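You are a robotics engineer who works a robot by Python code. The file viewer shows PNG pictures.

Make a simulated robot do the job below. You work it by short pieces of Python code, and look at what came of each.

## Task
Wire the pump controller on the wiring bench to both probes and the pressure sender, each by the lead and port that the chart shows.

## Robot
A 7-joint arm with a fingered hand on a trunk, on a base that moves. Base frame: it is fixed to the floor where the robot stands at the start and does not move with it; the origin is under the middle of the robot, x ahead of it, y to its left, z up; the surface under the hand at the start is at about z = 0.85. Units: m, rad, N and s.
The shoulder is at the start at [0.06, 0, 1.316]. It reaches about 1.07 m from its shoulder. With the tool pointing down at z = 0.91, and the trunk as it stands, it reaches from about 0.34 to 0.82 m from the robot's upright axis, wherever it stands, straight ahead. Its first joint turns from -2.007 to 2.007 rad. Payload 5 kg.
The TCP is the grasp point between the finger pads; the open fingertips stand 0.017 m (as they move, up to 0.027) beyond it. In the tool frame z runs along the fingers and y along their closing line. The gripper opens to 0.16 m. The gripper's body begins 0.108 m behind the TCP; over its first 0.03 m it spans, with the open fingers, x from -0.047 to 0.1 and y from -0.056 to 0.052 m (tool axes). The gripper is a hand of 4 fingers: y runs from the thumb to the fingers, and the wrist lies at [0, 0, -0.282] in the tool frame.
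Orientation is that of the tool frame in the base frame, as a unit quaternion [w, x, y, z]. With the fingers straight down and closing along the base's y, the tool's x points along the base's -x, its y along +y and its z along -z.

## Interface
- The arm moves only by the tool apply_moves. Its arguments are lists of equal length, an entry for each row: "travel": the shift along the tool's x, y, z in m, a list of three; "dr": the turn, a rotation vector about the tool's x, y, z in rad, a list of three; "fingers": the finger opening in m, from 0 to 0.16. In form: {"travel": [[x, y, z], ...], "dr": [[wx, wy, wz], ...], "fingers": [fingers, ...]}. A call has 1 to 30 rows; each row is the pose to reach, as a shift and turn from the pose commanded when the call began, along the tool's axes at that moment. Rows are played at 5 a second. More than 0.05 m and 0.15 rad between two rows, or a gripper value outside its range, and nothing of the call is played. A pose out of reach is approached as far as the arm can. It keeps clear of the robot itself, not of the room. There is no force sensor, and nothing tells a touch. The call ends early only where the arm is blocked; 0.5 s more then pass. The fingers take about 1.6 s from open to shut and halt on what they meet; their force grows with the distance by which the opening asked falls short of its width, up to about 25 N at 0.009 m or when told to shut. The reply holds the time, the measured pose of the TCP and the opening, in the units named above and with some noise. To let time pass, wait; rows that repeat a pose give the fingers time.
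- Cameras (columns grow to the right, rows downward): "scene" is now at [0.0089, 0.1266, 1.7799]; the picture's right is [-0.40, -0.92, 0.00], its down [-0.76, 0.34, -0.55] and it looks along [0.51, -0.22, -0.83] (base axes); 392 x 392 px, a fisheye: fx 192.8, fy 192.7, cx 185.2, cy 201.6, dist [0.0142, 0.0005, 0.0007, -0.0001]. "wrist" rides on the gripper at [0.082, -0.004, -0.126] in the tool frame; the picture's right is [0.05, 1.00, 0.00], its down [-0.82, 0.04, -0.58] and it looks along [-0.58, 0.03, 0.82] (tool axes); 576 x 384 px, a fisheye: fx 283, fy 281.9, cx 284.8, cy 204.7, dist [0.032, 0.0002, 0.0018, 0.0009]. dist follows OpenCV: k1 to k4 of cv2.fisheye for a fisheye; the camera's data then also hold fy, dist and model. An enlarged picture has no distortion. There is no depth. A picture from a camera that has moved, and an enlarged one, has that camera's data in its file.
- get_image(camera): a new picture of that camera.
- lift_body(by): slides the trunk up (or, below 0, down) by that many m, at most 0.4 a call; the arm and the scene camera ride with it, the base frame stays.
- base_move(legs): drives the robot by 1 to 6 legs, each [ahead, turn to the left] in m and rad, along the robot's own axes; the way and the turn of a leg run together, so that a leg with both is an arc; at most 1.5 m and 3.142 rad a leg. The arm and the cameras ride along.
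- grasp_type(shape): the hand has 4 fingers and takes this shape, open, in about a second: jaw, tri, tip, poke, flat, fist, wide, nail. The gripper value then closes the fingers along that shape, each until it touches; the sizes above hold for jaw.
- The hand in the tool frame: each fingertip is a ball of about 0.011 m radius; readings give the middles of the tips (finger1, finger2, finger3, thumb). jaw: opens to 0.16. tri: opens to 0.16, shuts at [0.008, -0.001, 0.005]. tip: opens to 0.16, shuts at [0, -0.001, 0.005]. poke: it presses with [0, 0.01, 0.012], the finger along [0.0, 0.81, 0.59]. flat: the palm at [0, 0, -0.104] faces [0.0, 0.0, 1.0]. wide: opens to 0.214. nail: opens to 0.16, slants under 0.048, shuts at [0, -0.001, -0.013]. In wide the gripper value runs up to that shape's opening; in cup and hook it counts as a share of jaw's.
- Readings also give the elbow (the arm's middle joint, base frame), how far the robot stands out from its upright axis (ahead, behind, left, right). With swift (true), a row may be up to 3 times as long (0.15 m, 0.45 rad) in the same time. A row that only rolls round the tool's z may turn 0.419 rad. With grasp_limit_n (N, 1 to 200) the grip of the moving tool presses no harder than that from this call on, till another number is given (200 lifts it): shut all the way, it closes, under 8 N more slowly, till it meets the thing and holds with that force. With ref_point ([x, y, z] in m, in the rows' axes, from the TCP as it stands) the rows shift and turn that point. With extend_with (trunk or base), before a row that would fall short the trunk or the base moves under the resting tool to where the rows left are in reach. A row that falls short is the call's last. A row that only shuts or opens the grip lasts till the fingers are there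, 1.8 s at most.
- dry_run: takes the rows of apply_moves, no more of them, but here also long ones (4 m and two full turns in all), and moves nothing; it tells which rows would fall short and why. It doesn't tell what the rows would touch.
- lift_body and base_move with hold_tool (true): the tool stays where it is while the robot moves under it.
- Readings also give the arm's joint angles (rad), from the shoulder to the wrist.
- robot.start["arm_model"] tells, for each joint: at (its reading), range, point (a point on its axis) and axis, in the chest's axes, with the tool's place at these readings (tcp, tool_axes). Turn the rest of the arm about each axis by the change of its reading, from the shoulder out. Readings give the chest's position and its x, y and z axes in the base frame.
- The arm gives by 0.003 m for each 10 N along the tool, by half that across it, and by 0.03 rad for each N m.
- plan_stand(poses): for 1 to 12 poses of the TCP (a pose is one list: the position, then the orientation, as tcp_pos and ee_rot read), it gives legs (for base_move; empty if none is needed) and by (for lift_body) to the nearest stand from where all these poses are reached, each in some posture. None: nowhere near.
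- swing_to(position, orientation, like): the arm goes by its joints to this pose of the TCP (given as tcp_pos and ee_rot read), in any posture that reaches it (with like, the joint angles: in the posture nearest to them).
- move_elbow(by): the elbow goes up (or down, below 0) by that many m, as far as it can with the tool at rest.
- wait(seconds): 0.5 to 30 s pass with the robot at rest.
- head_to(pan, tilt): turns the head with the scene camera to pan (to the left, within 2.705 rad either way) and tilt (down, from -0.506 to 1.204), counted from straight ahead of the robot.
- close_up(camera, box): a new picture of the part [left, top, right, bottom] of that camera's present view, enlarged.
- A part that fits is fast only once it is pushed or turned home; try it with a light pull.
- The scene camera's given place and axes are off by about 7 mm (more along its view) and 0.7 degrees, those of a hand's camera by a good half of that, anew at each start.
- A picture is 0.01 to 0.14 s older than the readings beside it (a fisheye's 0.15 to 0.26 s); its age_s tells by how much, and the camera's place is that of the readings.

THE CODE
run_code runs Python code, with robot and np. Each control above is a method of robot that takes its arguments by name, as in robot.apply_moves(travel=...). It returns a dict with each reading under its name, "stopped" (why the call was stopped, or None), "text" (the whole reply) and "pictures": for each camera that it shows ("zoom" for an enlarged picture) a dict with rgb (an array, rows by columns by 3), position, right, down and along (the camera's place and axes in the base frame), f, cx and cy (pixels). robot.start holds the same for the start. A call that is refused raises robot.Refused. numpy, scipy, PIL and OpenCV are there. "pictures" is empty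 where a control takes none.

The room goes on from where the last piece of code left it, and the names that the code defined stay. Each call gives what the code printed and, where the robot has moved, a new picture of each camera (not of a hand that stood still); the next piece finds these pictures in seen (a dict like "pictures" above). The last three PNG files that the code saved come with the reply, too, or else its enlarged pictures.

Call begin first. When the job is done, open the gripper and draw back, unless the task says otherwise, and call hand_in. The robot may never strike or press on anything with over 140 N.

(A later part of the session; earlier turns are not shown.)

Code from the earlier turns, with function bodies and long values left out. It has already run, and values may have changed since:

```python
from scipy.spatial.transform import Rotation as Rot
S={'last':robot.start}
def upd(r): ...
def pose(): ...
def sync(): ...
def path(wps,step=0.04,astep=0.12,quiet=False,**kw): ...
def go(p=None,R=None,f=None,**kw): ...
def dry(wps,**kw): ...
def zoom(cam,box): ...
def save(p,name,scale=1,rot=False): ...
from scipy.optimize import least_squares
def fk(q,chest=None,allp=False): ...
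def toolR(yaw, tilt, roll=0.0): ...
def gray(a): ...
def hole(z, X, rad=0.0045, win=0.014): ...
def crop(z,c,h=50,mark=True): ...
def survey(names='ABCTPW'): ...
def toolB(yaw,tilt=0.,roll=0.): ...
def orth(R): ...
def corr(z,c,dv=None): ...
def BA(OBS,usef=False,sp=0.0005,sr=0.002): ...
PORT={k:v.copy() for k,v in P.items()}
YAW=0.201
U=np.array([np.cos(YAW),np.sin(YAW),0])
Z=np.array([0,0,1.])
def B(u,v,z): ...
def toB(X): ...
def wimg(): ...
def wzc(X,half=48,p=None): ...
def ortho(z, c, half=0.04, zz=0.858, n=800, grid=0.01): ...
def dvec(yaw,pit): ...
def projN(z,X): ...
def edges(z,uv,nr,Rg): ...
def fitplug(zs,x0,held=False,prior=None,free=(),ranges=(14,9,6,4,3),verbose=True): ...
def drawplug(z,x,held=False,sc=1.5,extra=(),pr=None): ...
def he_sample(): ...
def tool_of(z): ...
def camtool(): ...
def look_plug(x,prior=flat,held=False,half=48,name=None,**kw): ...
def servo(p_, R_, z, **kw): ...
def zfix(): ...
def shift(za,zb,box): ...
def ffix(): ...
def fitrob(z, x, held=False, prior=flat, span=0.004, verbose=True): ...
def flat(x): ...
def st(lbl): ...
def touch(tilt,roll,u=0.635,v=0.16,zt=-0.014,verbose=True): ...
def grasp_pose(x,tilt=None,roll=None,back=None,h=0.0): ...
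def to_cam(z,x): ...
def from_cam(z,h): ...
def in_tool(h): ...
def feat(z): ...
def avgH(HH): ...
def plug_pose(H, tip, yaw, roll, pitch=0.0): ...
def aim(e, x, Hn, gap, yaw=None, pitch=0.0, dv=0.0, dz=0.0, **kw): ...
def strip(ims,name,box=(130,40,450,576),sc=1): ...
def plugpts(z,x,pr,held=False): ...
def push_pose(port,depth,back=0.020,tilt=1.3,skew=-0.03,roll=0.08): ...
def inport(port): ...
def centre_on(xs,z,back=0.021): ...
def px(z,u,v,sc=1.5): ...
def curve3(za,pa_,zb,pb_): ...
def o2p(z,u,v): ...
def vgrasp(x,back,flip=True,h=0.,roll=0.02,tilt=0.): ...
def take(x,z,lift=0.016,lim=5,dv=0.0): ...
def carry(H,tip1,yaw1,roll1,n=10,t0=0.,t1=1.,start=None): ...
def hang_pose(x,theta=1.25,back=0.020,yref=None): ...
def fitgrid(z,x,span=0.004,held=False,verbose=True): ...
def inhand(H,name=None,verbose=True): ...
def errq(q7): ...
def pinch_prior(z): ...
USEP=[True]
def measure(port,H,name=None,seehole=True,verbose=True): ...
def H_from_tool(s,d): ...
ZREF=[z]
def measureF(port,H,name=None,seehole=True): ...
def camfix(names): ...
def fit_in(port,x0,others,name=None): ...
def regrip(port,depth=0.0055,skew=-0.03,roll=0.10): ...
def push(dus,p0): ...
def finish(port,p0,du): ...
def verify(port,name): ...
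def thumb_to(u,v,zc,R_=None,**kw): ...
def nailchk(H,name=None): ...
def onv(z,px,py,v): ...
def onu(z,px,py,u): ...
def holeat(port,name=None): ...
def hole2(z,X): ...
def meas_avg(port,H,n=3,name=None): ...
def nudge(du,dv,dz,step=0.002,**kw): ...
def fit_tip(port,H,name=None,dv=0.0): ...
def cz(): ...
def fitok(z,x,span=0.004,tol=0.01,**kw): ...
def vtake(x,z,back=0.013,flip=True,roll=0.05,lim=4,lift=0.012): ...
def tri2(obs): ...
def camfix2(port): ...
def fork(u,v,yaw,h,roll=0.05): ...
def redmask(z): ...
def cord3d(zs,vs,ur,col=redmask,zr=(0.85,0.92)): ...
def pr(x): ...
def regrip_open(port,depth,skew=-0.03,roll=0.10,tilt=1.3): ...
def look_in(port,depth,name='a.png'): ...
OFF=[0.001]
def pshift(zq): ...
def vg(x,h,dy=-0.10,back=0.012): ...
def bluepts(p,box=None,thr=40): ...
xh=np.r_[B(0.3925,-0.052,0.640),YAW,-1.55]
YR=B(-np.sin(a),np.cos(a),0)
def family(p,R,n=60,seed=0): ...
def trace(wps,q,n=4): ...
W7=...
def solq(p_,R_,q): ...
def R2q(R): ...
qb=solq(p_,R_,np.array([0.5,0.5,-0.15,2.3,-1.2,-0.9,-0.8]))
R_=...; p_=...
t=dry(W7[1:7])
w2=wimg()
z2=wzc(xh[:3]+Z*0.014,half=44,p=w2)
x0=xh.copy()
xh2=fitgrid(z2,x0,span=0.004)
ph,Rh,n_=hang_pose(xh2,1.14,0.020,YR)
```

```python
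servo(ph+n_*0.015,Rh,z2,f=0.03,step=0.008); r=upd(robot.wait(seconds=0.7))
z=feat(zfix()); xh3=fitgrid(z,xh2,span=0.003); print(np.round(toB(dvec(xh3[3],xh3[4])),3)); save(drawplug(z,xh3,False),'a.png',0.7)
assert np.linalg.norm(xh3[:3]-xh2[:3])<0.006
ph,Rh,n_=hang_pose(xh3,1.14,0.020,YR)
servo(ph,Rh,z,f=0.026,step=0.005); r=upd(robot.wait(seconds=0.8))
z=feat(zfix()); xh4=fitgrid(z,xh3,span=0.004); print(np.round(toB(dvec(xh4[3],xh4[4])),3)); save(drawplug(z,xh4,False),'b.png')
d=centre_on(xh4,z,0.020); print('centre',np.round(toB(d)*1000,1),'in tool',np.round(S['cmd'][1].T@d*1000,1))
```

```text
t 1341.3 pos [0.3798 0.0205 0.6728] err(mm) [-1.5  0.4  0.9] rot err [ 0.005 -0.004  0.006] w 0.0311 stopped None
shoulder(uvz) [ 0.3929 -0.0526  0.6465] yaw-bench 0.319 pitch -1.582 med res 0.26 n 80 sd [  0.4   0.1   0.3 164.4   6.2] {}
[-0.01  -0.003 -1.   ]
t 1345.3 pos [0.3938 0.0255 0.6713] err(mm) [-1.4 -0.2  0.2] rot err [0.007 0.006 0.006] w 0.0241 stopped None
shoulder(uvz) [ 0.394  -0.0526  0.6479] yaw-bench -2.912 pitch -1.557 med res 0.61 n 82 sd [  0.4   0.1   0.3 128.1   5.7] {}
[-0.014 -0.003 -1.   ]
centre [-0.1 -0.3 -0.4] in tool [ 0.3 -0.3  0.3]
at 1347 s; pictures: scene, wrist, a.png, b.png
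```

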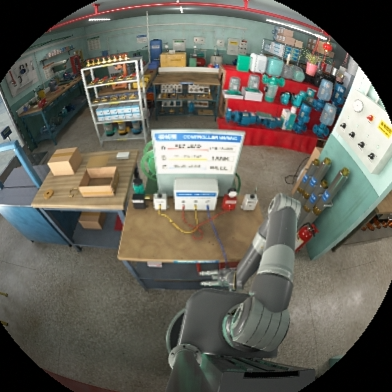

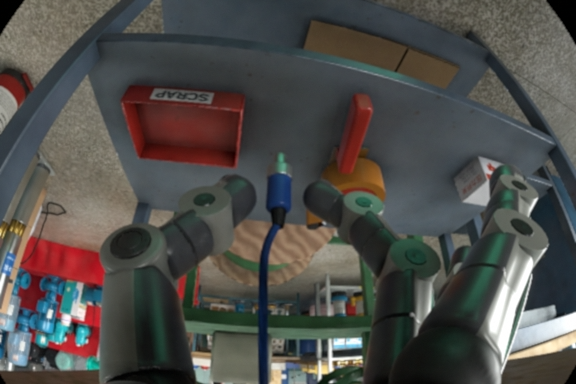

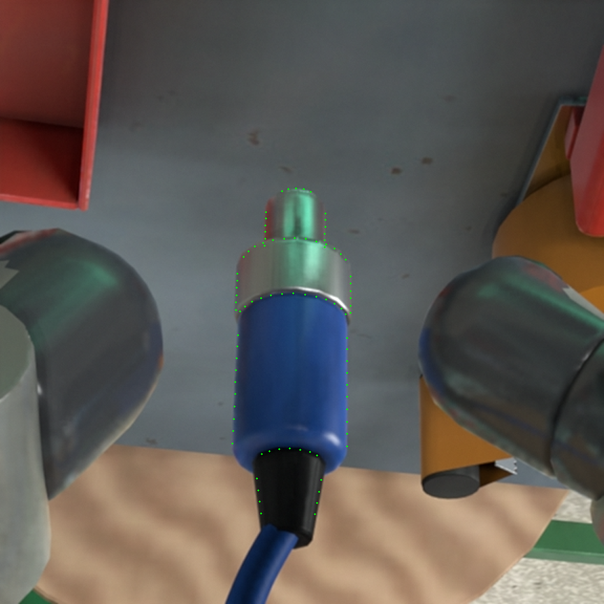

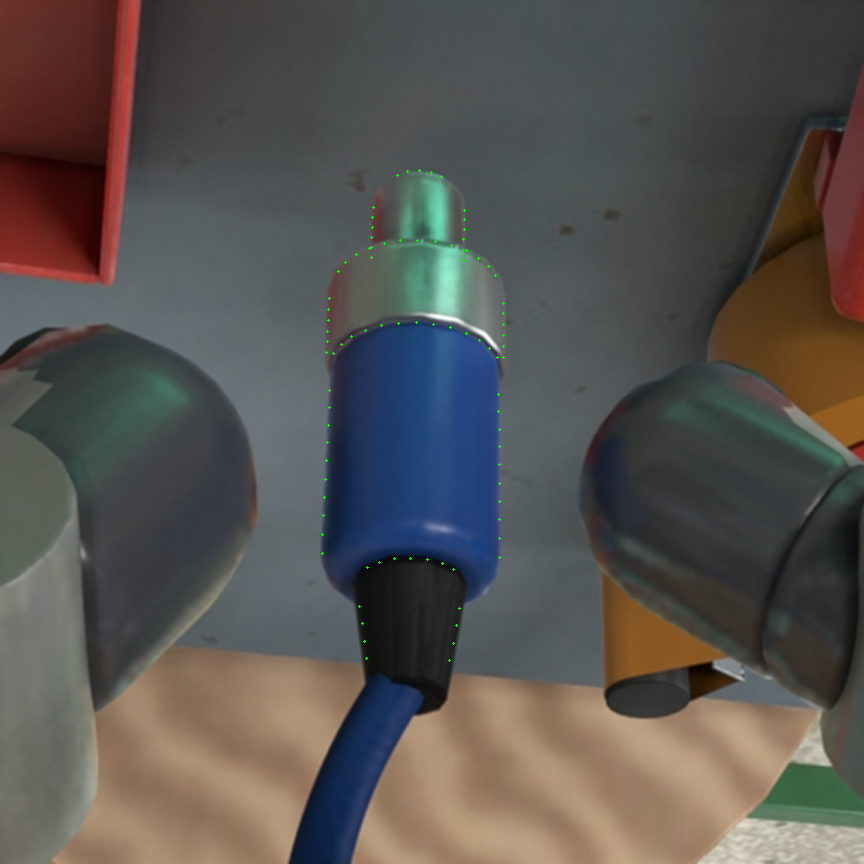

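```python
xa=(xh3+xh4)/2; xa[3:]=[YAW,-np.pi/2-0.01]
ph,Rh,n_=hang_pose(xa,1.22,0.020,YR)
servo(ph,Rh,z,step=0.004,astep=0.02); r=upd(robot.wait(seconds=1.0))
z=feat(zfix()); xh5=fitgrid(z,xa,span=0.004); print(np.round(toB(dvec(xh5[3],xh5[4])),3)); save(drawplug(z,xh5,False),'b.png')
d=centre_on(xh5,z,0.020); print('centre',np.round(toB(d)*1000,1),'in tool',np.round(S['cmd'][1].T@d*1000,1))
```

```text
t 1352.5 pos [0.3942 0.0253 0.6701] err(mm) [-0.7 -0.1 -0. ] rot err [ 0.    -0.     0.006] w 0.0244 stopped None
shoulder(uvz) [ 0.4    -0.0517  0.6454] yaw-bench -1.210 pitch -1.562 med res 0.66 n 79 sd [  0.4   0.1   0.4 629.5   2.1] {}
[ 0.003 -0.009 -1.   ]
centre [6.4 0.3 0. ] in tool [-6.  -0.7  2.1]
at 1355 s; pictures: scene, wrist, b.png
```

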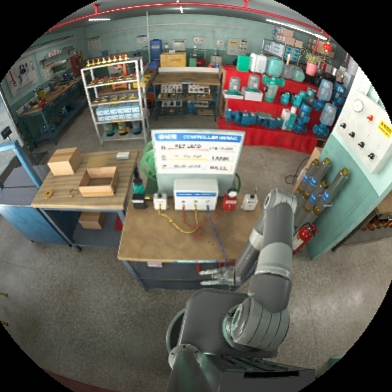

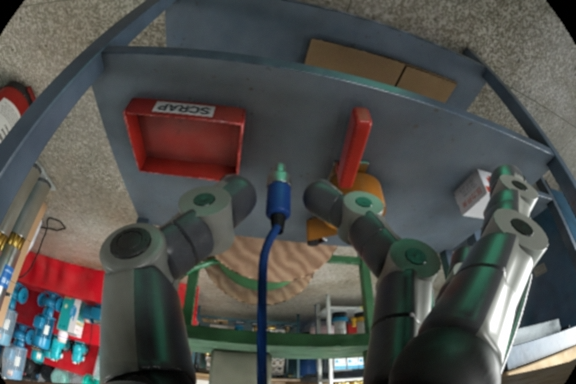

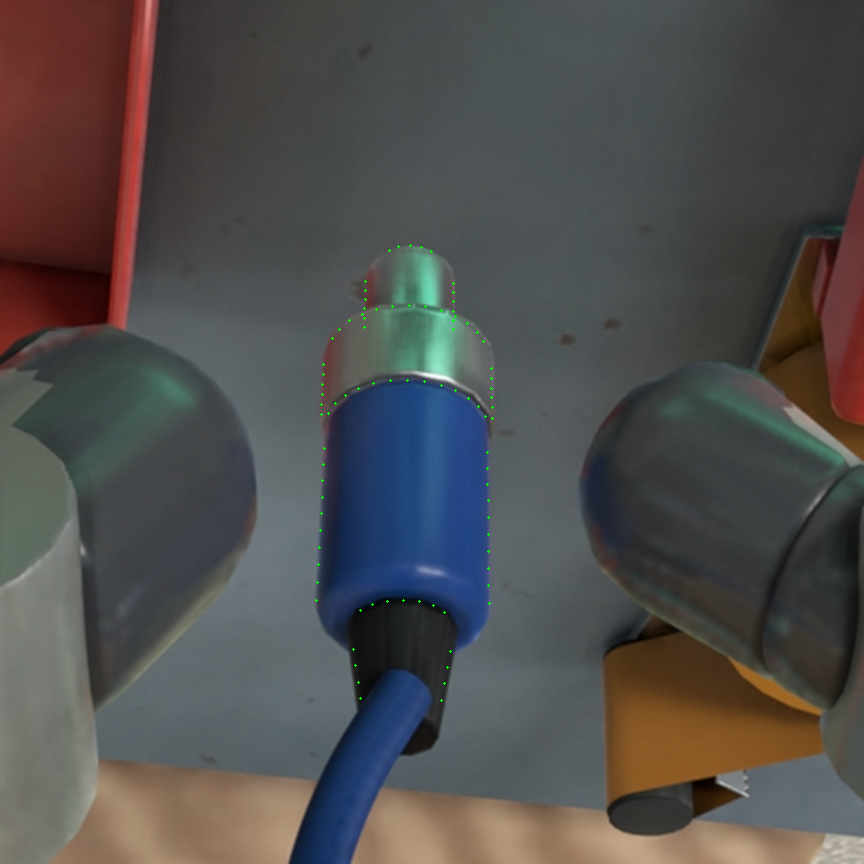

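```python
ph,Rh,n_=hang_pose(xa,1.15,0.020,YR)
servo(ph,Rh,z,step=0.004,astep=0.02); r=upd(robot.wait(seconds=1.5))
z=feat(zfix()); xh5=fitgrid(z,xa,span=0.004); print(np.round(toB(dvec(xh5[3],xh5[4])),3)); save(drawplug(z,xh5,False),'b.png')
d=centre_on(xh5,z,0.020); print('centre',np.round(toB(d)*1000,1),'in tool',np.round(S['cmd'][1].T@d*1000,1))
zb_=feat(zfix()); x6=fitgrid(zb_,xh5,span=0.002)
```

```text
t 1356.8 pos [0.3919 0.0244 0.6717] err(mm) [-3.1 -0.1 -0.1] rot err [0.003 0.004 0.007] w 0.0244 stopped None
shoulder(uvz) [ 0.3913 -0.0513  0.6464] yaw-bench -2.981 pitch -1.542 med res 0.59 n 79 sd [ 0.4  0.1  0.3 67.2  5.9] {}
[-0.029 -0.005 -1.   ]
centre [ 0.   1.3 -1.5] in tool [0.4 1.3 1.5]
shoulder(uvz) [ 0.3925 -0.0513  0.6468] yaw-bench -3.368 pitch -1.554 med res 0.74 n 83 sd [  0.4   0.2   0.4 169.8   5.7] {}
at 1361 s; pictures: scene, wrist, b.png
```

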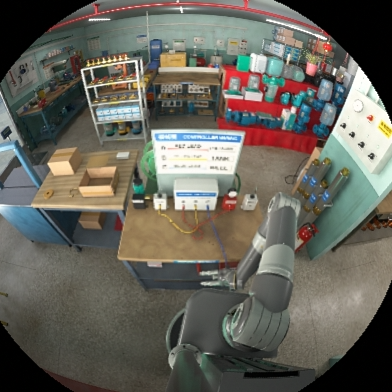

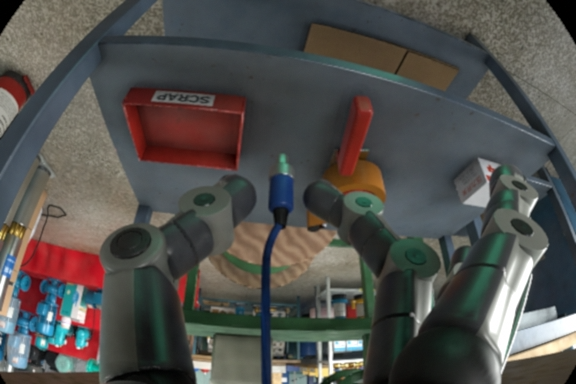

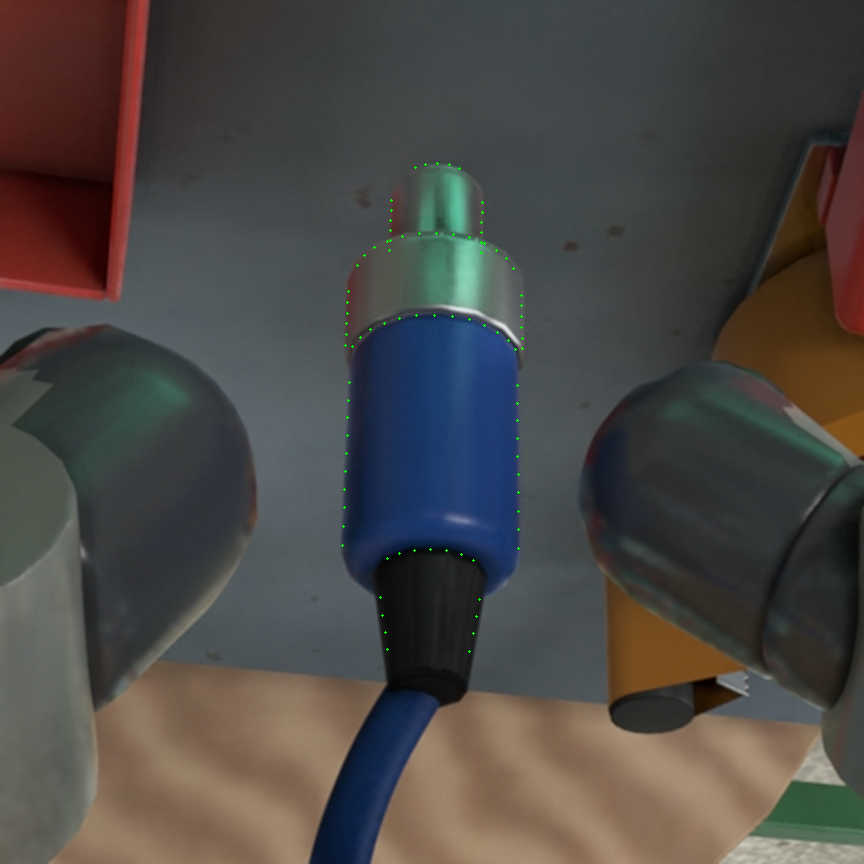

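```python
r=nudge(0.6,1.0,-1.0); z=feat(zfix()); x6=fitgrid(z,xh5,span=0.003); d=centre_on(x6,z,0.020); print('centre',np.round(toB(d)*1000,1))
if np.linalg.norm(d)<0.0025:
    r=go(f=0.0,grasp_limit_n=8,quiet=True); r=upd(robot.wait(seconds=1.0)); print(r['width'],r['fingertips'])
    H=to_cam(z,x6); H,zz2,xx=inhand(H,'b.png')
```

```text
shoulder(uvz) [ 0.3934 -0.0529  0.6457] yaw-bench -3.040 pitch -1.548 med res 0.60 n 80 sd [ 0.4  0.1  0.3 84.8  5.7] {}
centre [ 0.7  0.2 -0.5]
0.0099 [[0.0301, 0.0958, 0.0039], [0.0002, 0.0134, 0.0061], [-0.0305, 0.0949, 0.0051], [0.0, -0.0187, 0.0036]]
t 1365.0 axis off pinch mm [ 1.9 -0.4 -0.8] back 18.2 d [ 0.392 -0.033  0.919] w 0.0099
at 1365 s; pictures: scene, wrist, b.png
```

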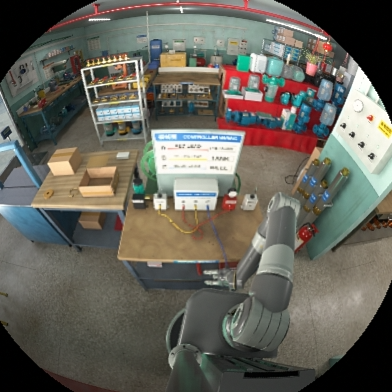

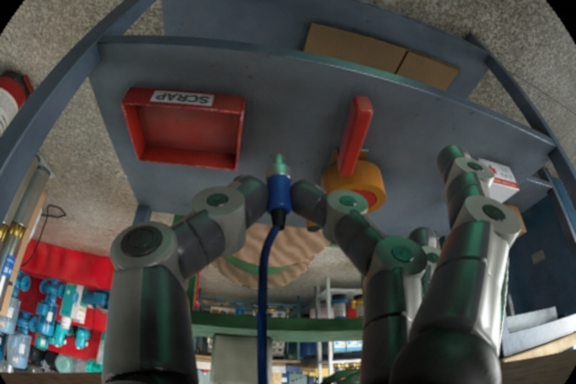

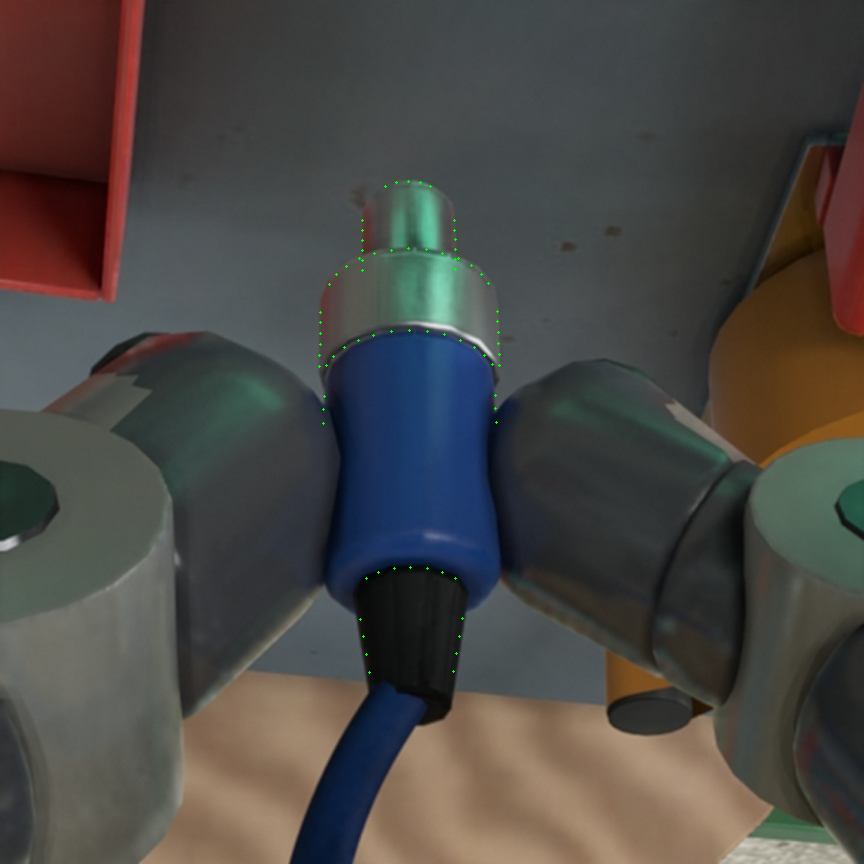

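```python
def simpath(wps,q,p0R0=None,n=8,show=True):
    p0,R0=p0R0 or S['cmd']; q=np.array(q,float); CB=PORT['C']-U*0.04
    for p1,R1 in wps:
        rv=Rot.from_matrix(R0.T@R1).as_rotvec(); mn=9
        for t in np.linspace(0,1,n+1)[1:]:
            p_=p0+(p1-p0)*t; R_=R0@Rot.from_rotvec(rv*t).as_matrix(); qq0=q.copy()
            def f(qq):
                pp,RR=fk(qq); return np.r_[(pp-p_)*10,Rot.from_matrix(RR@R_.T).as_rotvec()*3,(qq-qq0)*0.02]
            q=least_squares(f,q).x; mn=min(mn,abs(q[5]))
        if show: print(toB(p1),np.round(q,2),'min|q6| %.2f'%mn,'cord span %.3f'%np.linalg.norm(p1-CB),'spares',[np.round(toB(p1+R1@np.array(ft)),3) for ft in (S['last']['fingertips'][0],S['last']['fingertips'][2])])
        p0,R0=p1,R1
    return q
def spinR(R,a): return R@Rot.from_rotvec([0,0,a]).as_matrix()
L=[(B(0.355,-0.075,0.68),toolR(YAW+3.35,-0.42)),(B(0.345,-0.14,0.73),toolR(YAW+3.45,-0.40)),(B(0.345,-0.19,0.81),toolR(YAW+3.5,-0.33)),(B(0.365,-0.22,0.90),toolR(YAW+3.45,-0.35)),(B(0.45,-0.23,0.99),toolR(YAW+3.3,-0.55))]
Rs=L[-1][1]
SP=[(B(0.45+0.01*k,-0.23+0.005*k,0.99+0.005*k),spinR(Rs,k*np.pi/4)) for k in (1,2,3,4)]
for p_,R_ in SP: print(np.round(toB(R_[:,0]),2),np.round(toB(R_[:,2]),2))
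PW=plug_pose(H,B(0.69,-0.229,0.915),YAW,0.10)
simpath(L+SP+[(B(0.58,-0.22,0.97),toolR(YAW,0.9,0.1)),PW],S['last']['joint angles'])
```

```text
[-0.71  0.6  -0.37] [ 0.52  0.08 -0.85]
[-0.16  0.99 -0.  ] [ 0.52  0.08 -0.85]
[0.48 0.79 0.37] [ 0.52  0.08 -0.85]
[0.84 0.13 0.52] [ 0.52  0.08 -0.85]
[ 0.355 -0.075  0.68 ] [ 0.31  1.52  0.03  2.21 -0.   -1.1  -1.78] min|q6| 1.03 cord span 0.418 spares [array([0.31 , 0.013, 0.664]), array([0.365, 0.024, 0.688])]
[ 0.345 -0.14   0.73 ] [ 0.38  1.34 -0.1   2.28 -0.31 -0.97 -1.75] min|q6| 0.97 cord span 0.425 spares [array([ 0.291, -0.057,  0.715]), array([ 0.345, -0.04 ,  0.737])]
[ 0.345 -0.19   0.81 ] [ 0.4   1.06 -0.18  2.36 -0.63 -0.72 -1.67] min|q6| 0.72 cord span 0.424 spares [array([ 0.286, -0.11 ,  0.797]), array([ 0.34 , -0.09 ,  0.815])]
[ 0.365 -0.22   0.9  ] [ 0.5   0.77 -0.13  2.42 -0.98 -0.53 -1.43] min|q6| 0.53 cord span 0.416 spares [array([ 0.31 , -0.137,  0.886]), array([ 0.365, -0.12 ,  0.906])]
[ 0.45 -0.23  0.99] [ 0.58  0.57 -0.    2.41 -1.05 -0.55 -1.14] min|q6| 0.52 cord span 0.371 spares [array([ 0.412, -0.139,  0.971]), array([ 0.463, -0.132,  1.002])]
[ 0.46  -0.225  0.995] [ 0.75  0.56  0.21  2.41 -1.04 -0.42 -0.46] min|q6| 0.42 cord span 0.362 spares [array([ 0.487, -0.131,  1.016]), array([ 0.53 , -0.168,  1.037])]
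[ 0.47 -0.22  1.  ] [ 0.95  0.6   0.46  2.4  -0.92 -0.27  0.11] min|q6| 0.27 cord span 0.354 spares [array([ 0.548, -0.177,  1.047]), array([ 0.557, -0.237,  1.045])]
[ 0.48  -0.215  1.005] [ 1.08  0.64  0.63  2.39 -0.6  -0.17  0.51] min|q6| 0.17 cord span 0.345 spares [array([ 0.564, -0.249,  1.048]), array([ 0.535, -0.296,  1.024])]
[ 0.49 -0.21  1.01] [ 1.13  0.67  0.71  2.38 -0.21 -0.13  0.89] min|q6| 0.13 cord span 0.337 spares [array([ 0.532, -0.3  ,  1.022]), array([ 0.482, -0.307,  0.99 ])]
[ 0.58 -0.22  0.97] [ 1.01  1.01  0.64  2.3  -0.03 -0.81  0.96] min|q6| 0.22 cord span 0.288 spares [array([ 0.602, -0.313,  1.001]), array([ 0.565, -0.317,  0.953])]
[ 0.6562 -0.2293  0.9149] [ 1.01  1.4   0.64  2.02 -0.27 -1.03  1.03] min|q6| 0.85 cord span 0.268 spares [array([ 0.668, -0.322,  0.951]), array([ 0.646, -0.326,  0.894])]
at 1365 s; pictures: none, as the robot has not moved
```

```python
SP=[(B(u,v,z_),spinR(toolR(YAW+3.3-0.04*k,-t),k*np.pi/4)) for k,u,v,z_,t in ((1,0.48,-0.23,1.0,0.65),(2,0.51,-0.23,1.005,0.75),(3,0.54,-0.23,1.0,0.87),(4,0.57,-0.23,0.99,0.98))]
simpath(L+SP+[PW],S['last']['joint angles'])
print(dry(L+SP[:2]))
for wp in L[:3]:
    r=path([wp],step=0.012,astep=0.06); print(r['joint angles'])
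    if r['stopped'] or np.linalg.norm(pose()[0]-wp[0])>0.006: sync(); print('halt'); break
r=upd(robot.wait(seconds=0.5)); H,zz2,xx=inhand(H,'b.png'); save(zoom('scene',(170,190,280,300)),'s.png',2)
```

```text
[ 0.355 -0.075  0.68 ] [ 0.31  1.52  0.03  2.21 -0.   -1.1  -1.78] min|q6| 1.03 cord span 0.418 spares [array([0.31 , 0.013, 0.664]), array([0.365, 0.024, 0.688])]
[ 0.345 -0.14   0.73 ] [ 0.38  1.34 -0.1   2.28 -0.31 -0.97 -1.75] min|q6| 0.97 cord span 0.425 spares [array([ 0.291, -0.057,  0.715]), array([ 0.345, -0.04 ,  0.737])]
[ 0.345 -0.19   0.81 ] [ 0.4   1.06 -0.18  2.36 -0.63 -0.72 -1.67] min|q6| 0.72 cord span 0.424 spares [array([ 0.286, -0.11 ,  0.797]), array([ 0.34 , -0.09 ,  0.815])]
[ 0.365 -0.22   0.9  ] [ 0.5   0.77 -0.13  2.42 -0.98 -0.53 -1.43] min|q6| 0.53 cord span 0.416 spares [array([ 0.31 , -0.137,  0.886]), array([ 0.365, -0.12 ,  0.906])]
[ 0.45 -0.23  0.99] [ 0.58  0.57 -0.    2.41 -1.05 -0.55 -1.14] min|q6| 0.52 cord span 0.371 spares [array([ 0.412, -0.139,  0.971]), array([ 0.463, -0.132,  1.002])]
[ 0.48 -0.23  1.  ] [ 0.75  0.6   0.2   2.4  -0.87 -0.55 -0.54] min|q6| 0.55 cord span 0.355 spares [array([ 0.509, -0.137,  1.025]), array([ 0.548, -0.176,  1.05 ])]
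[ 0.51  -0.23   1.005] [ 0.94  0.68  0.42  2.39 -0.63 -0.56 -0.02] min|q6| 0.54 cord span 0.339 spares [array([ 0.58 , -0.194,  1.067]), array([ 0.585, -0.255,  1.066])]
[ 0.54 -0.23  1.  ] [ 1.13  0.87  0.63  2.36 -0.36 -0.62  0.42] min|q6| 0.56 cord span 0.323 spares [array([ 0.602, -0.274,  1.066]), array([ 0.577, -0.317,  1.032])]
[ 0.57 -0.23  0.99] [ 1.31  1.15  0.83  2.32 -0.14 -0.68  0.79] min|q6| 0.62 cord span 0.307 spares [array([ 0.59 , -0.326,  1.013]), array([ 0.557, -0.325,  0.962])]
[ 0.6562 -0.2293  0.9149] [ 1.16  1.53  0.77  2.02 -0.28 -0.92  0.77] min|q6| 0.72 cord span 0.268 spares [array([ 0.668, -0.322,  0.951]), array([ 0.646, -0.326,  0.894])]
every row is in reach
fingertips at the last pose, as now bent (base frame): [[0.607, -0.074, 1.067], [0.559, -0.12, 1.01], [0.624, -0.132, 1.066], [0.535, -0.126, 0.989]]
t 1366.2 pos [ 0.3625 -0.0036  0.6795] err(mm) [-0.3 -1.  -0.5] rot err [0.002 0.    0.005] w 0.0099 stopped None
[0.312, 1.529, 0.033, 2.199, -0.014, -1.089, -1.778]
t 1368.1 pos [ 0.3652 -0.067   0.73  ] err(mm) [-0.8  1.3  0. ] rot err [0.002 0.003 0.005] w 0.0099 stopped None
[0.379, 1.358, -0.099, 2.26, -0.321, -0.958, -1.751]
t 1370.1 pos [ 0.3758 -0.1172  0.8097] err(mm) [-0.2  0.1 -0.3] rot err [-0.    -0.005  0.005] w 0.0099 stopped None
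[0.393, 1.08, -0.185, 2.349, -0.627, -0.737, -1.66]
t 1370.7 axis off pinch mm [-0.5 -0.4  0.2] back 20.0 d [ 0.417 -0.04   0.908] w 0.0099
at 1371 s; pictures: scene, wrist, b.png, s.png
```

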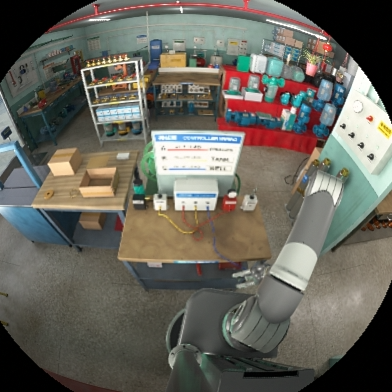

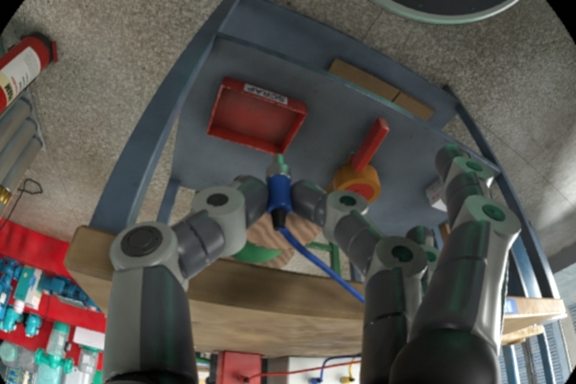

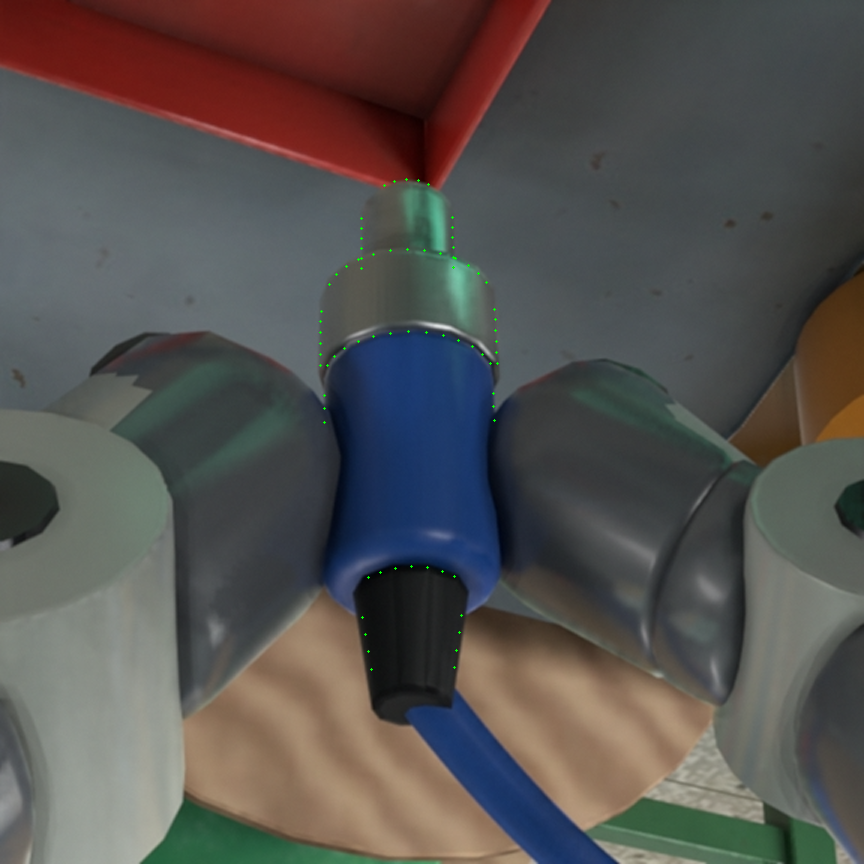

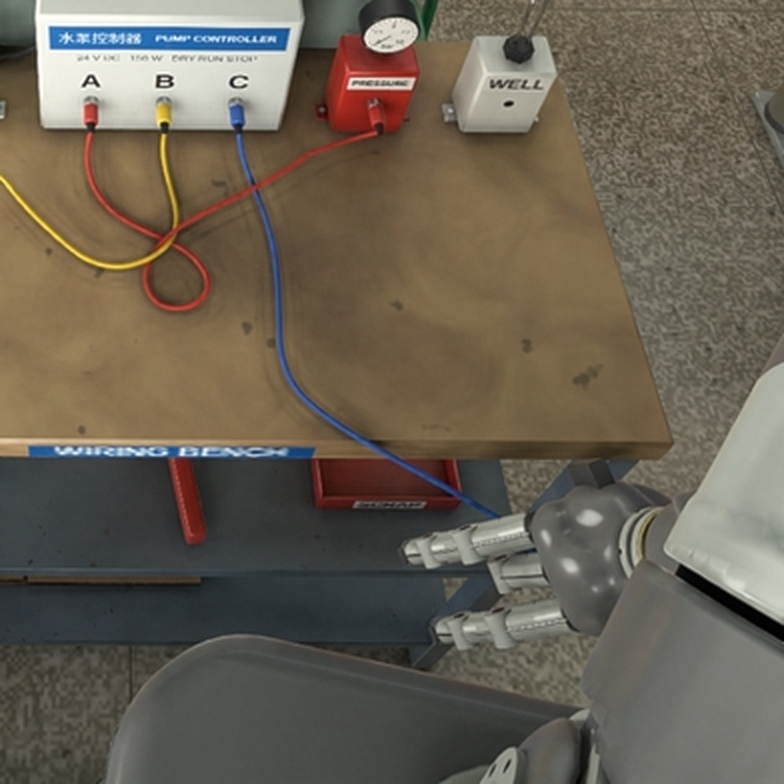

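```python
for wp in L[3:]+SP[:2]:
    r=path([wp],step=0.012,astep=0.08); print(r['joint angles'])
    if r['stopped'] or np.linalg.norm(pose()[0]-wp[0])>0.006 or r['joint angles'][5]>-0.25: sync(); print('halt'); break
r=upd(robot.wait(seconds=0.5)); H,zz2,xx=inhand(H,'b.png'); save(zoom('scene',(180,170,300,290)),'s.png',2)
```

```text
t 1372.9 pos [ 0.4011 -0.1418  0.8999] err(mm) [-0.5  0.9 -0.1] rot err [0.001 0.001 0.004] w 0.0095 stopped None
[0.501, 0.787, -0.133, 2.412, -0.97, -0.531, -1.442]
t 1375.5 pos [ 0.487  -0.1355  0.9885] err(mm) [ 0.1  0.  -1.5] rot err [ 0.    -0.004  0.006] w 0.0095 stopped None
[0.581, 0.586, 0.002, 2.405, -1.042, -0.555, -1.161]
t 1378.4 pos [ 0.5153 -0.1305  1.0001] err(mm) [-1.  -1.   0.1] rot err [0.001 0.004 0.011] w 0.0095 stopped None
[0.761, 0.614, 0.206, 2.393, -0.881, -0.545, -0.543]
t 1381.1 pos [ 0.5452 -0.1232  1.0034] err(mm) [-0.5  0.3 -1.6] rot err [0.003 0.004 0.007] w 0.0095 stopped None
[0.944, 0.7, 0.422, 2.377, -0.641, -0.55, -0.024]
t 1382.0 axis off pinch mm [-2.6  0.2  1.3] back 21.6 d [ 0.449 -0.061  0.892] w 0.0095
at 1382 s; pictures: scene, wrist, b.png, s.png
```

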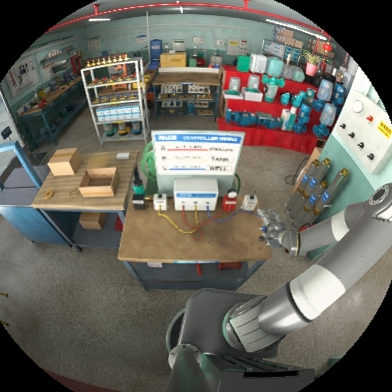

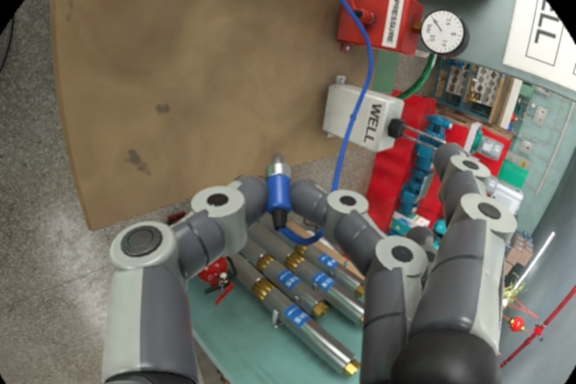

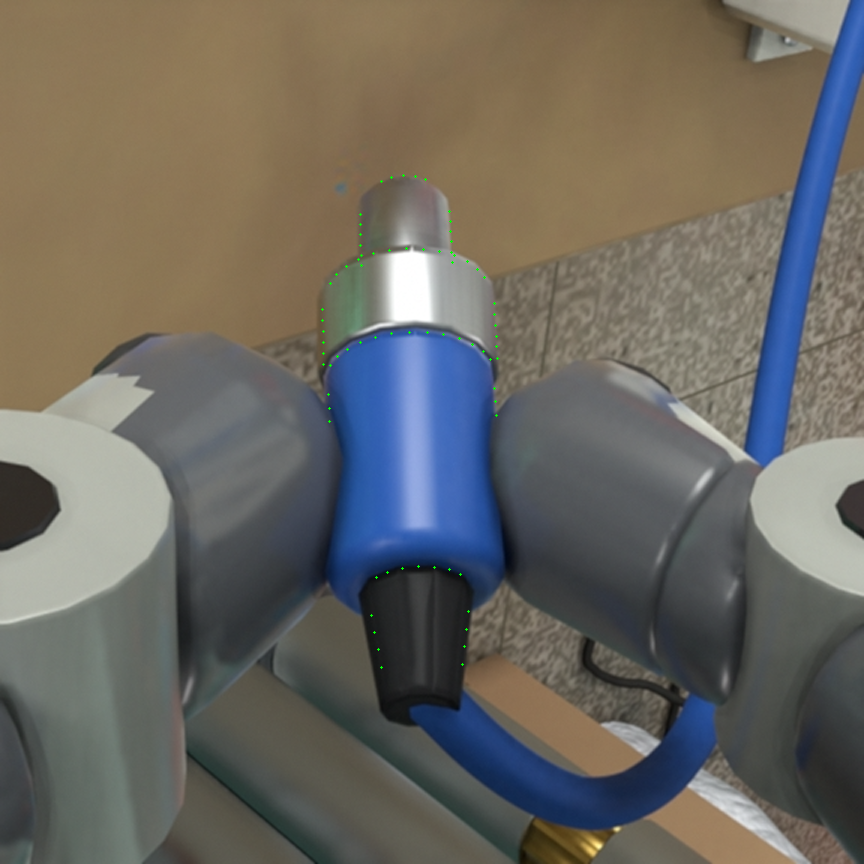

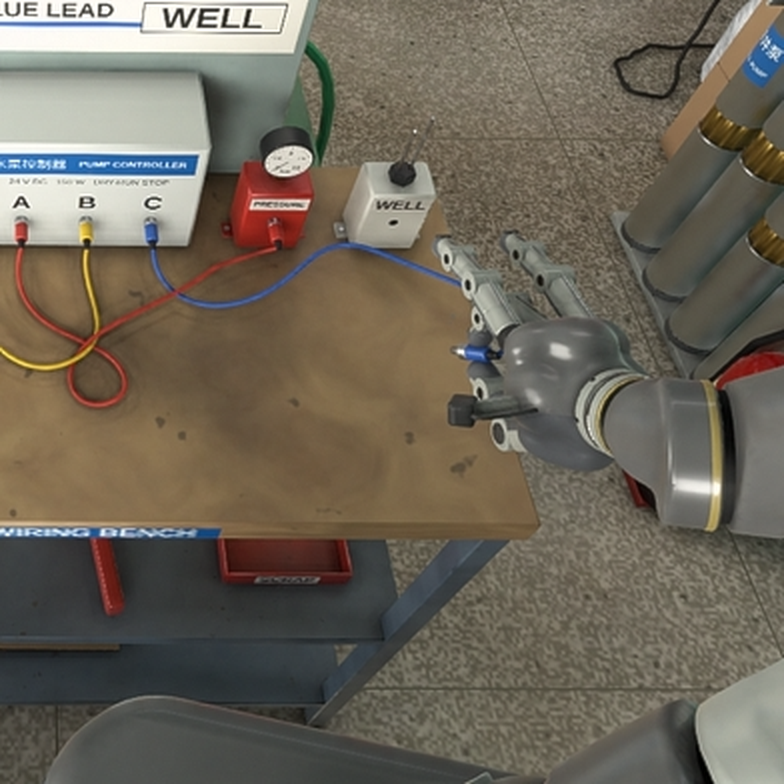

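```python
r=path([SP[2]],step=0.012,astep=0.06); print(r['joint angles'])
r=upd(robot.wait(seconds=0.5)); H,zz2,xx=inhand(H,'b.png'); save(zoom('scene',(180,170,300,290)),'s.png',2)
```

```text
t 1385.7 pos [ 0.5752 -0.1173  1.0005] err(mm) [0.2 0.3 0.5] rot err [0.004 0.004 0.005] w 0.0095 stopped None
[1.134, 0.89, 0.635, 2.351, -0.367, -0.613, 0.405]
t 1386.2 axis off pinch mm [ 1.4 -0.3 -0.6] back 18.9 d [ 0.417 -0.056  0.907] w 0.0095
at 1386 s; pictures: scene, wrist, b.png, s.png
```

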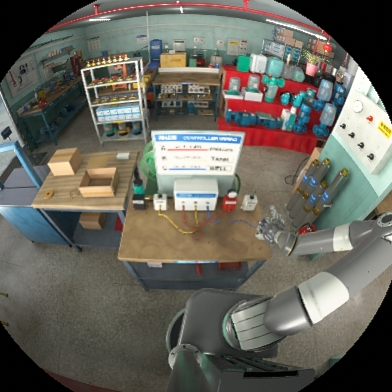

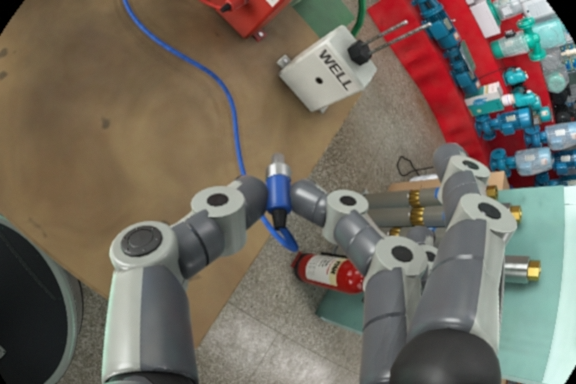

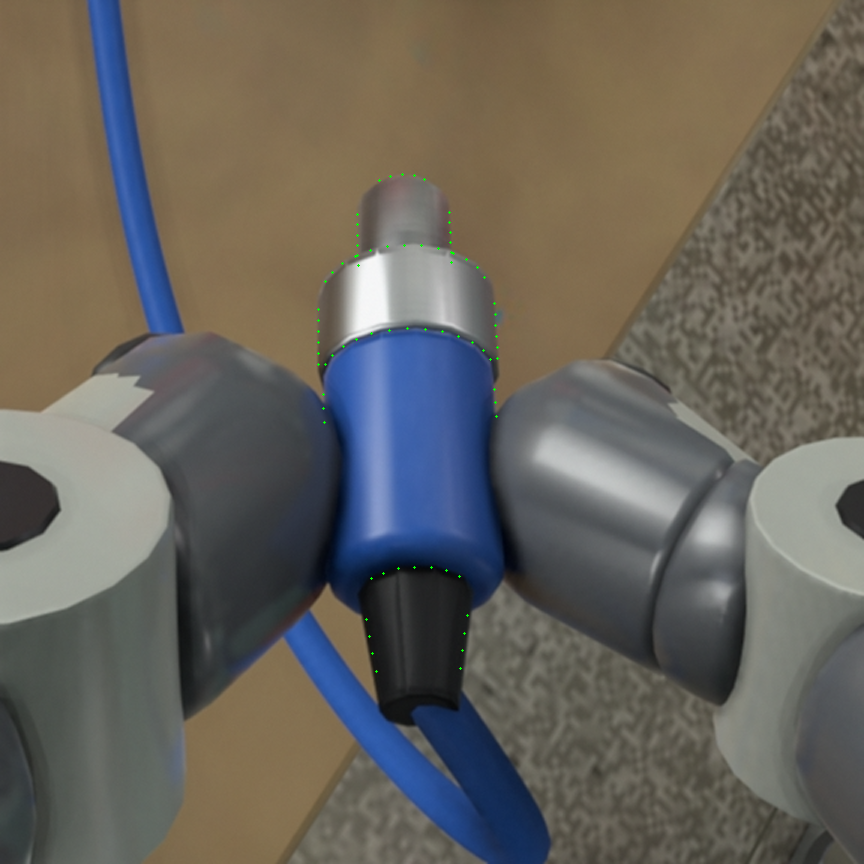

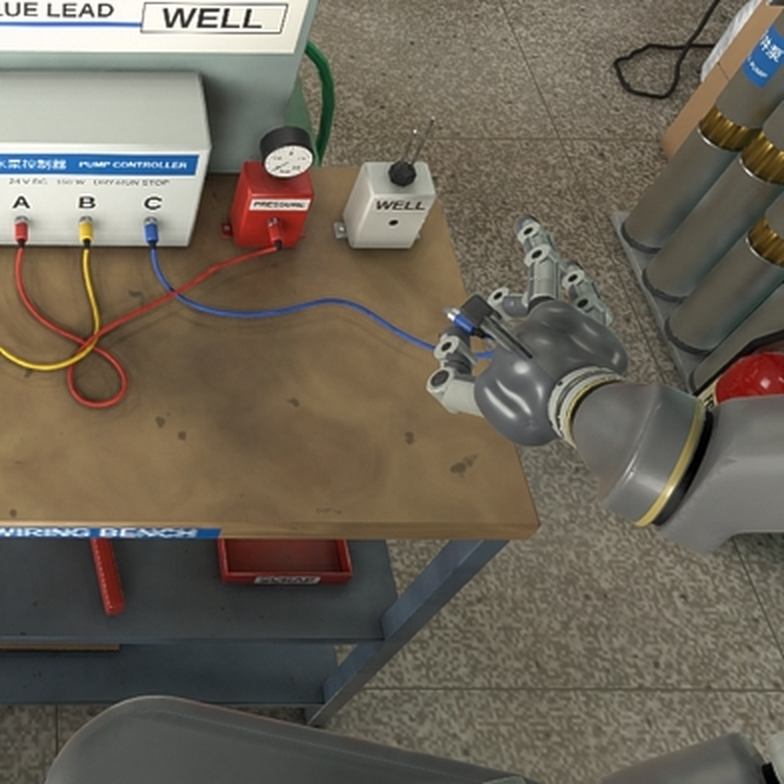

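```python
print(S['last']['elbow'])
r=upd(robot.move_elbow(by=0.12)); print(r['elbow'],r['joint angles'],r['stopped'],np.round((pose()[0]-S['cmd'][0])*1000,1))
r=path([SP[3]],step=0.012,astep=0.07); print(r['joint angles'],r['elbow'])
PW=plug_pose(H,B(0.695,-0.229,0.905),YAW,0.10); print(toB(PW[0]),toB(PW[1][:,2]))
print(dry([PW,plug_pose(H,B(0.745,-0.229,0.90),YAW,0.10)]))
print([np.round(toB(PW[0]+PW[1]@np.array(ft)),3) for ft in r['fingertips']],'palm',toB(PW[0]+PW[1]@np.array([-0.05,0,-0.108])))
```

```text
[0.218, -0.2791, 1.5291]
[0.275, -0.2042, 1.5618] [0.808, 0.766, 0.304, 2.351, -0.515, -0.799, 0.836] None [0.2 0.2 0.8]
t 1390.6 pos [ 0.6058 -0.1127  0.9893] err(mm) [ 1.4 -1.1 -0.7] rot err [ 0.003 -0.006  0.004] w 0.0095 stopped None
[1.021, 0.969, 0.541, 2.304, -0.34, -0.848, 1.312] [0.2549, -0.2743, 1.5026]
[ 0.6606 -0.2289  0.9056] [ 0.9074 -0.0922 -0.41  ]
every row is in reach
fingertips at the last pose, as now bent (base frame): [[0.772, -0.169, 0.935], [0.749, -0.094, 0.899], [0.748, -0.178, 0.88], [0.742, -0.063, 0.897]]
[array([ 0.673, -0.322,  0.94 ]), array([ 0.665, -0.243,  0.905]), array([ 0.647, -0.326,  0.885]), array([ 0.665, -0.211,  0.902])] palm [ 0.5418 -0.2224  0.9045]
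at 1391 s; pictures: scene, wrist
```

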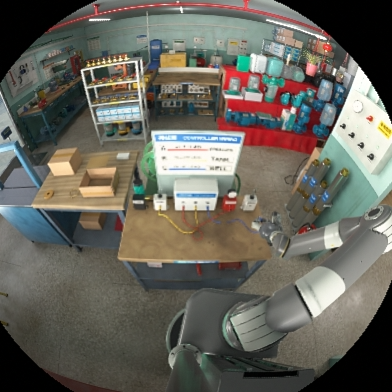

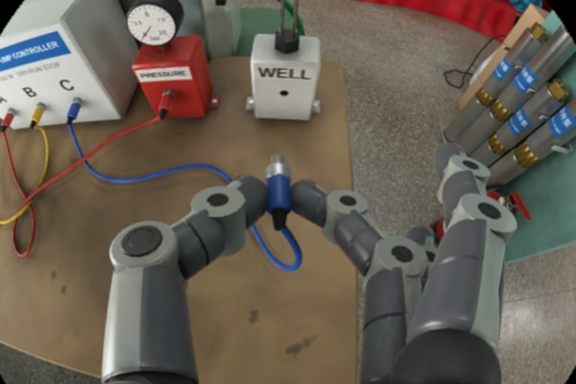

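```python
r=upd(robot.move_elbow(by=0.1)); print(r['elbow'],r['joint angles'])
r=path([PW],step=0.01,astep=0.05); r=upd(robot.wait(seconds=0.5)); print(r['joint angles'],r['elbow'])
OFF[0]=0.0; USEP[0]=True
p_,R_=plug_pose(H,B(0.712,-0.229,0.901),YAW,0.10); go(p_,R_,step=0.006); upd(robot.wait(seconds=0.6))
e,x,Hn,z=measure('W',H,'a.png')
```

```text
[0.329, -0.1643, 1.5395] [0.548, 0.841, 0.08, 2.306, -0.368, -1.105, 1.813]
t 1395.3 pos [ 0.6922 -0.0914  0.9067] err(mm) [-0.8  1.   1.1] rot err [0.005 0.001 0.009] w 0.0095 stopped None
[0.475, 1.21, 0.161, 1.993, -0.079, -1.33, 1.667] [0.3966, -0.1667, 1.4143]
t 1396.8 pos [ 0.7075 -0.0875  0.9012] err(mm) [-2.2  1.6 -0.4] rot err [0.005 0.001 0.009] w 0.0095 stopped None
tip-hole mm (u,v,z) [-21.19   3.59  -0.85] yaw 0.015 pitch -0.011 cam shift [ 1.1 -1.4  1.3] in tool [ 8.  -1.5 23. ] [ 0.406 -0.062  0.912] cmd [ 0.6776 -0.2289  0.9016]
at 1397 s; pictures: scene, wrist, a.png
```

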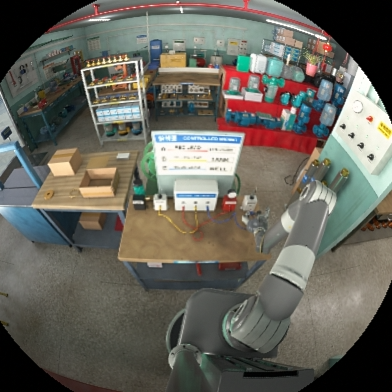

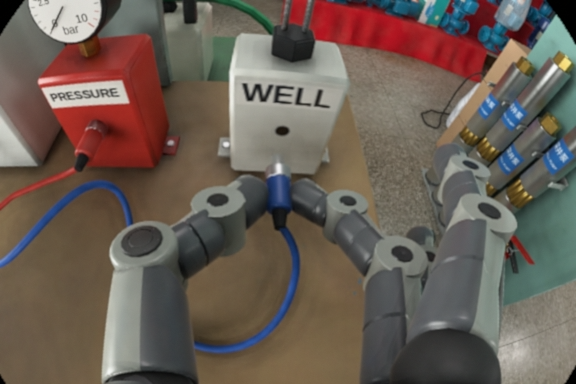

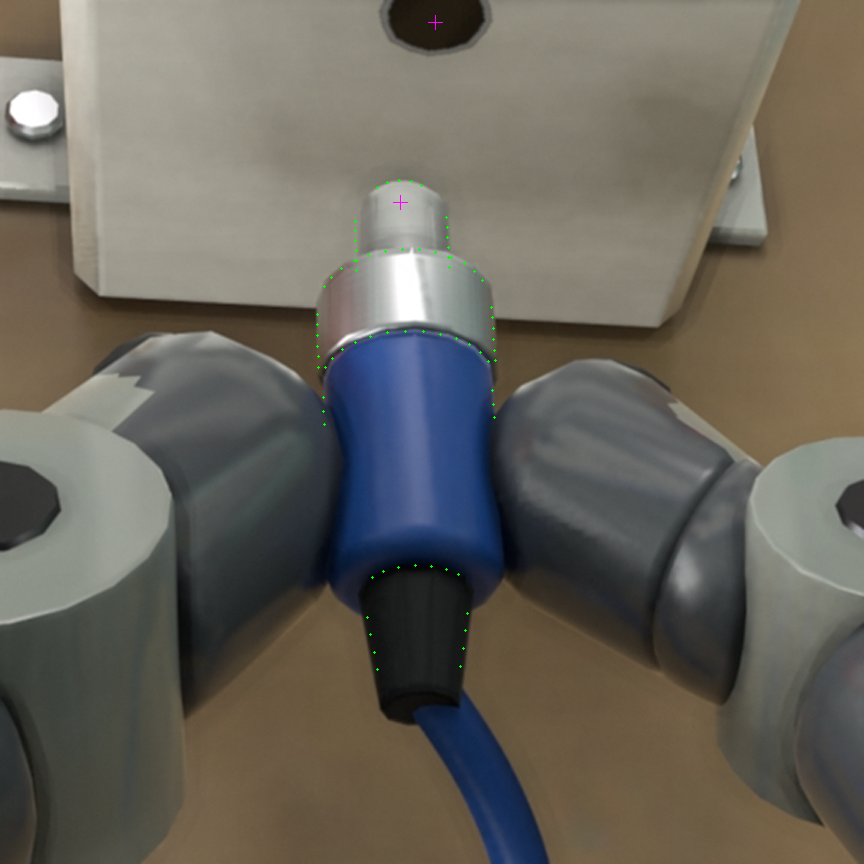

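```python
OFF[0]=0.0004
e,x,H,z=measure('W',Hn); ZREF[0]=z
aim(e,x,H,0.010,yaw=0.0,pitch=0.0)
e,x,z=measureF('W',H,'a.png')
```

```text
tip-hole mm (u,v,z) [-21.44   3.6   -0.56] yaw 0.014 pitch -0.015 cam shift [ 1.1 -1.4  1.3] in tool [ 8.2 -1.4 22.6] [ 0.402 -0.062  0.913] cmd [ 0.6776 -0.2289  0.9016]
tip-hole mm (u,v,z) [-9.59 -0.27 -0.99] yaw -0.004 pitch -0.007 cam shift [ 0.9 -0.4  0.9] cmd [ 0.689  -0.2321  0.9016] plug px shift (0, 0, 1.0) (0, 0, 0.99)
at 1399 s; pictures: scene, wrist, a.png
```

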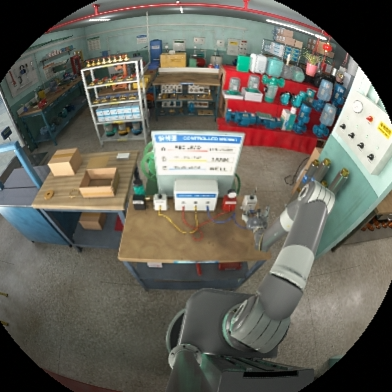

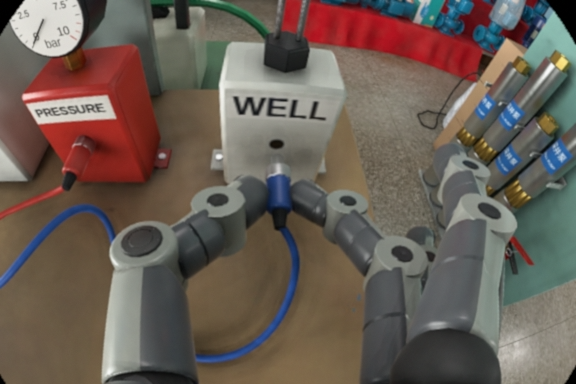

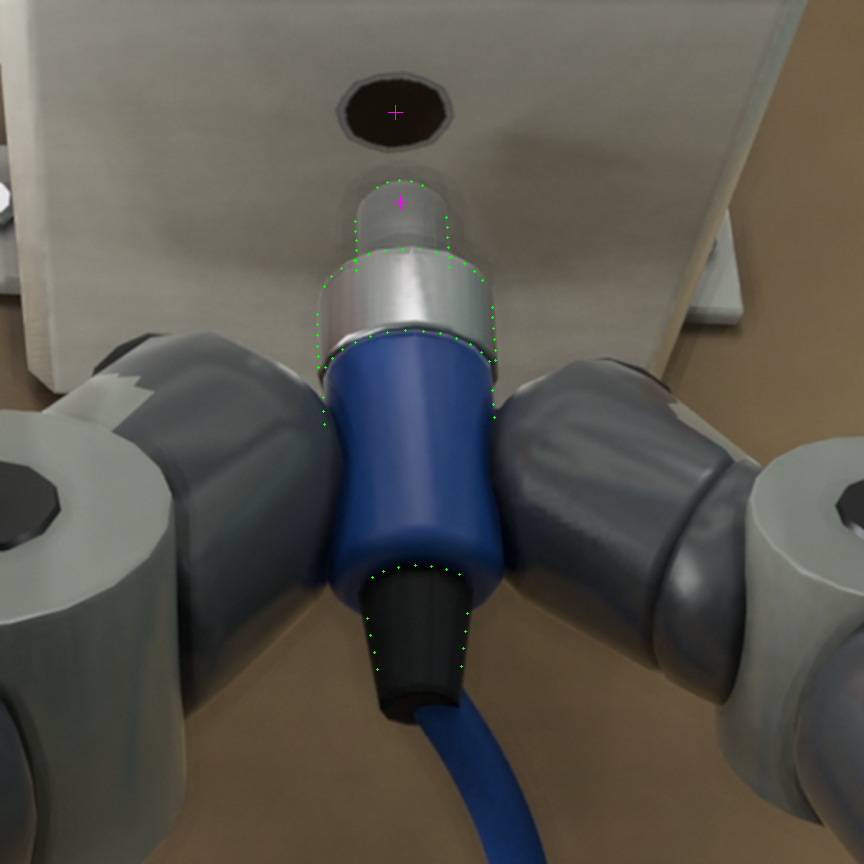

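```python
aim(e,x,H,0.0035,step=0.003)
e,x,z=measureF('W',H,'a.png')
```

```text
tip-hole mm (u,v,z) [-3.16 -1.71 -1.1 ] yaw -0.004 pitch -0.008 cam shift [0.7 0.3 0.6] cmd [ 0.6951 -0.2318  0.9026] plug px shift (0, 0, 0.98) (0, 0, 0.99)
at 1401 s; pictures: scene, wrist, a.png
```

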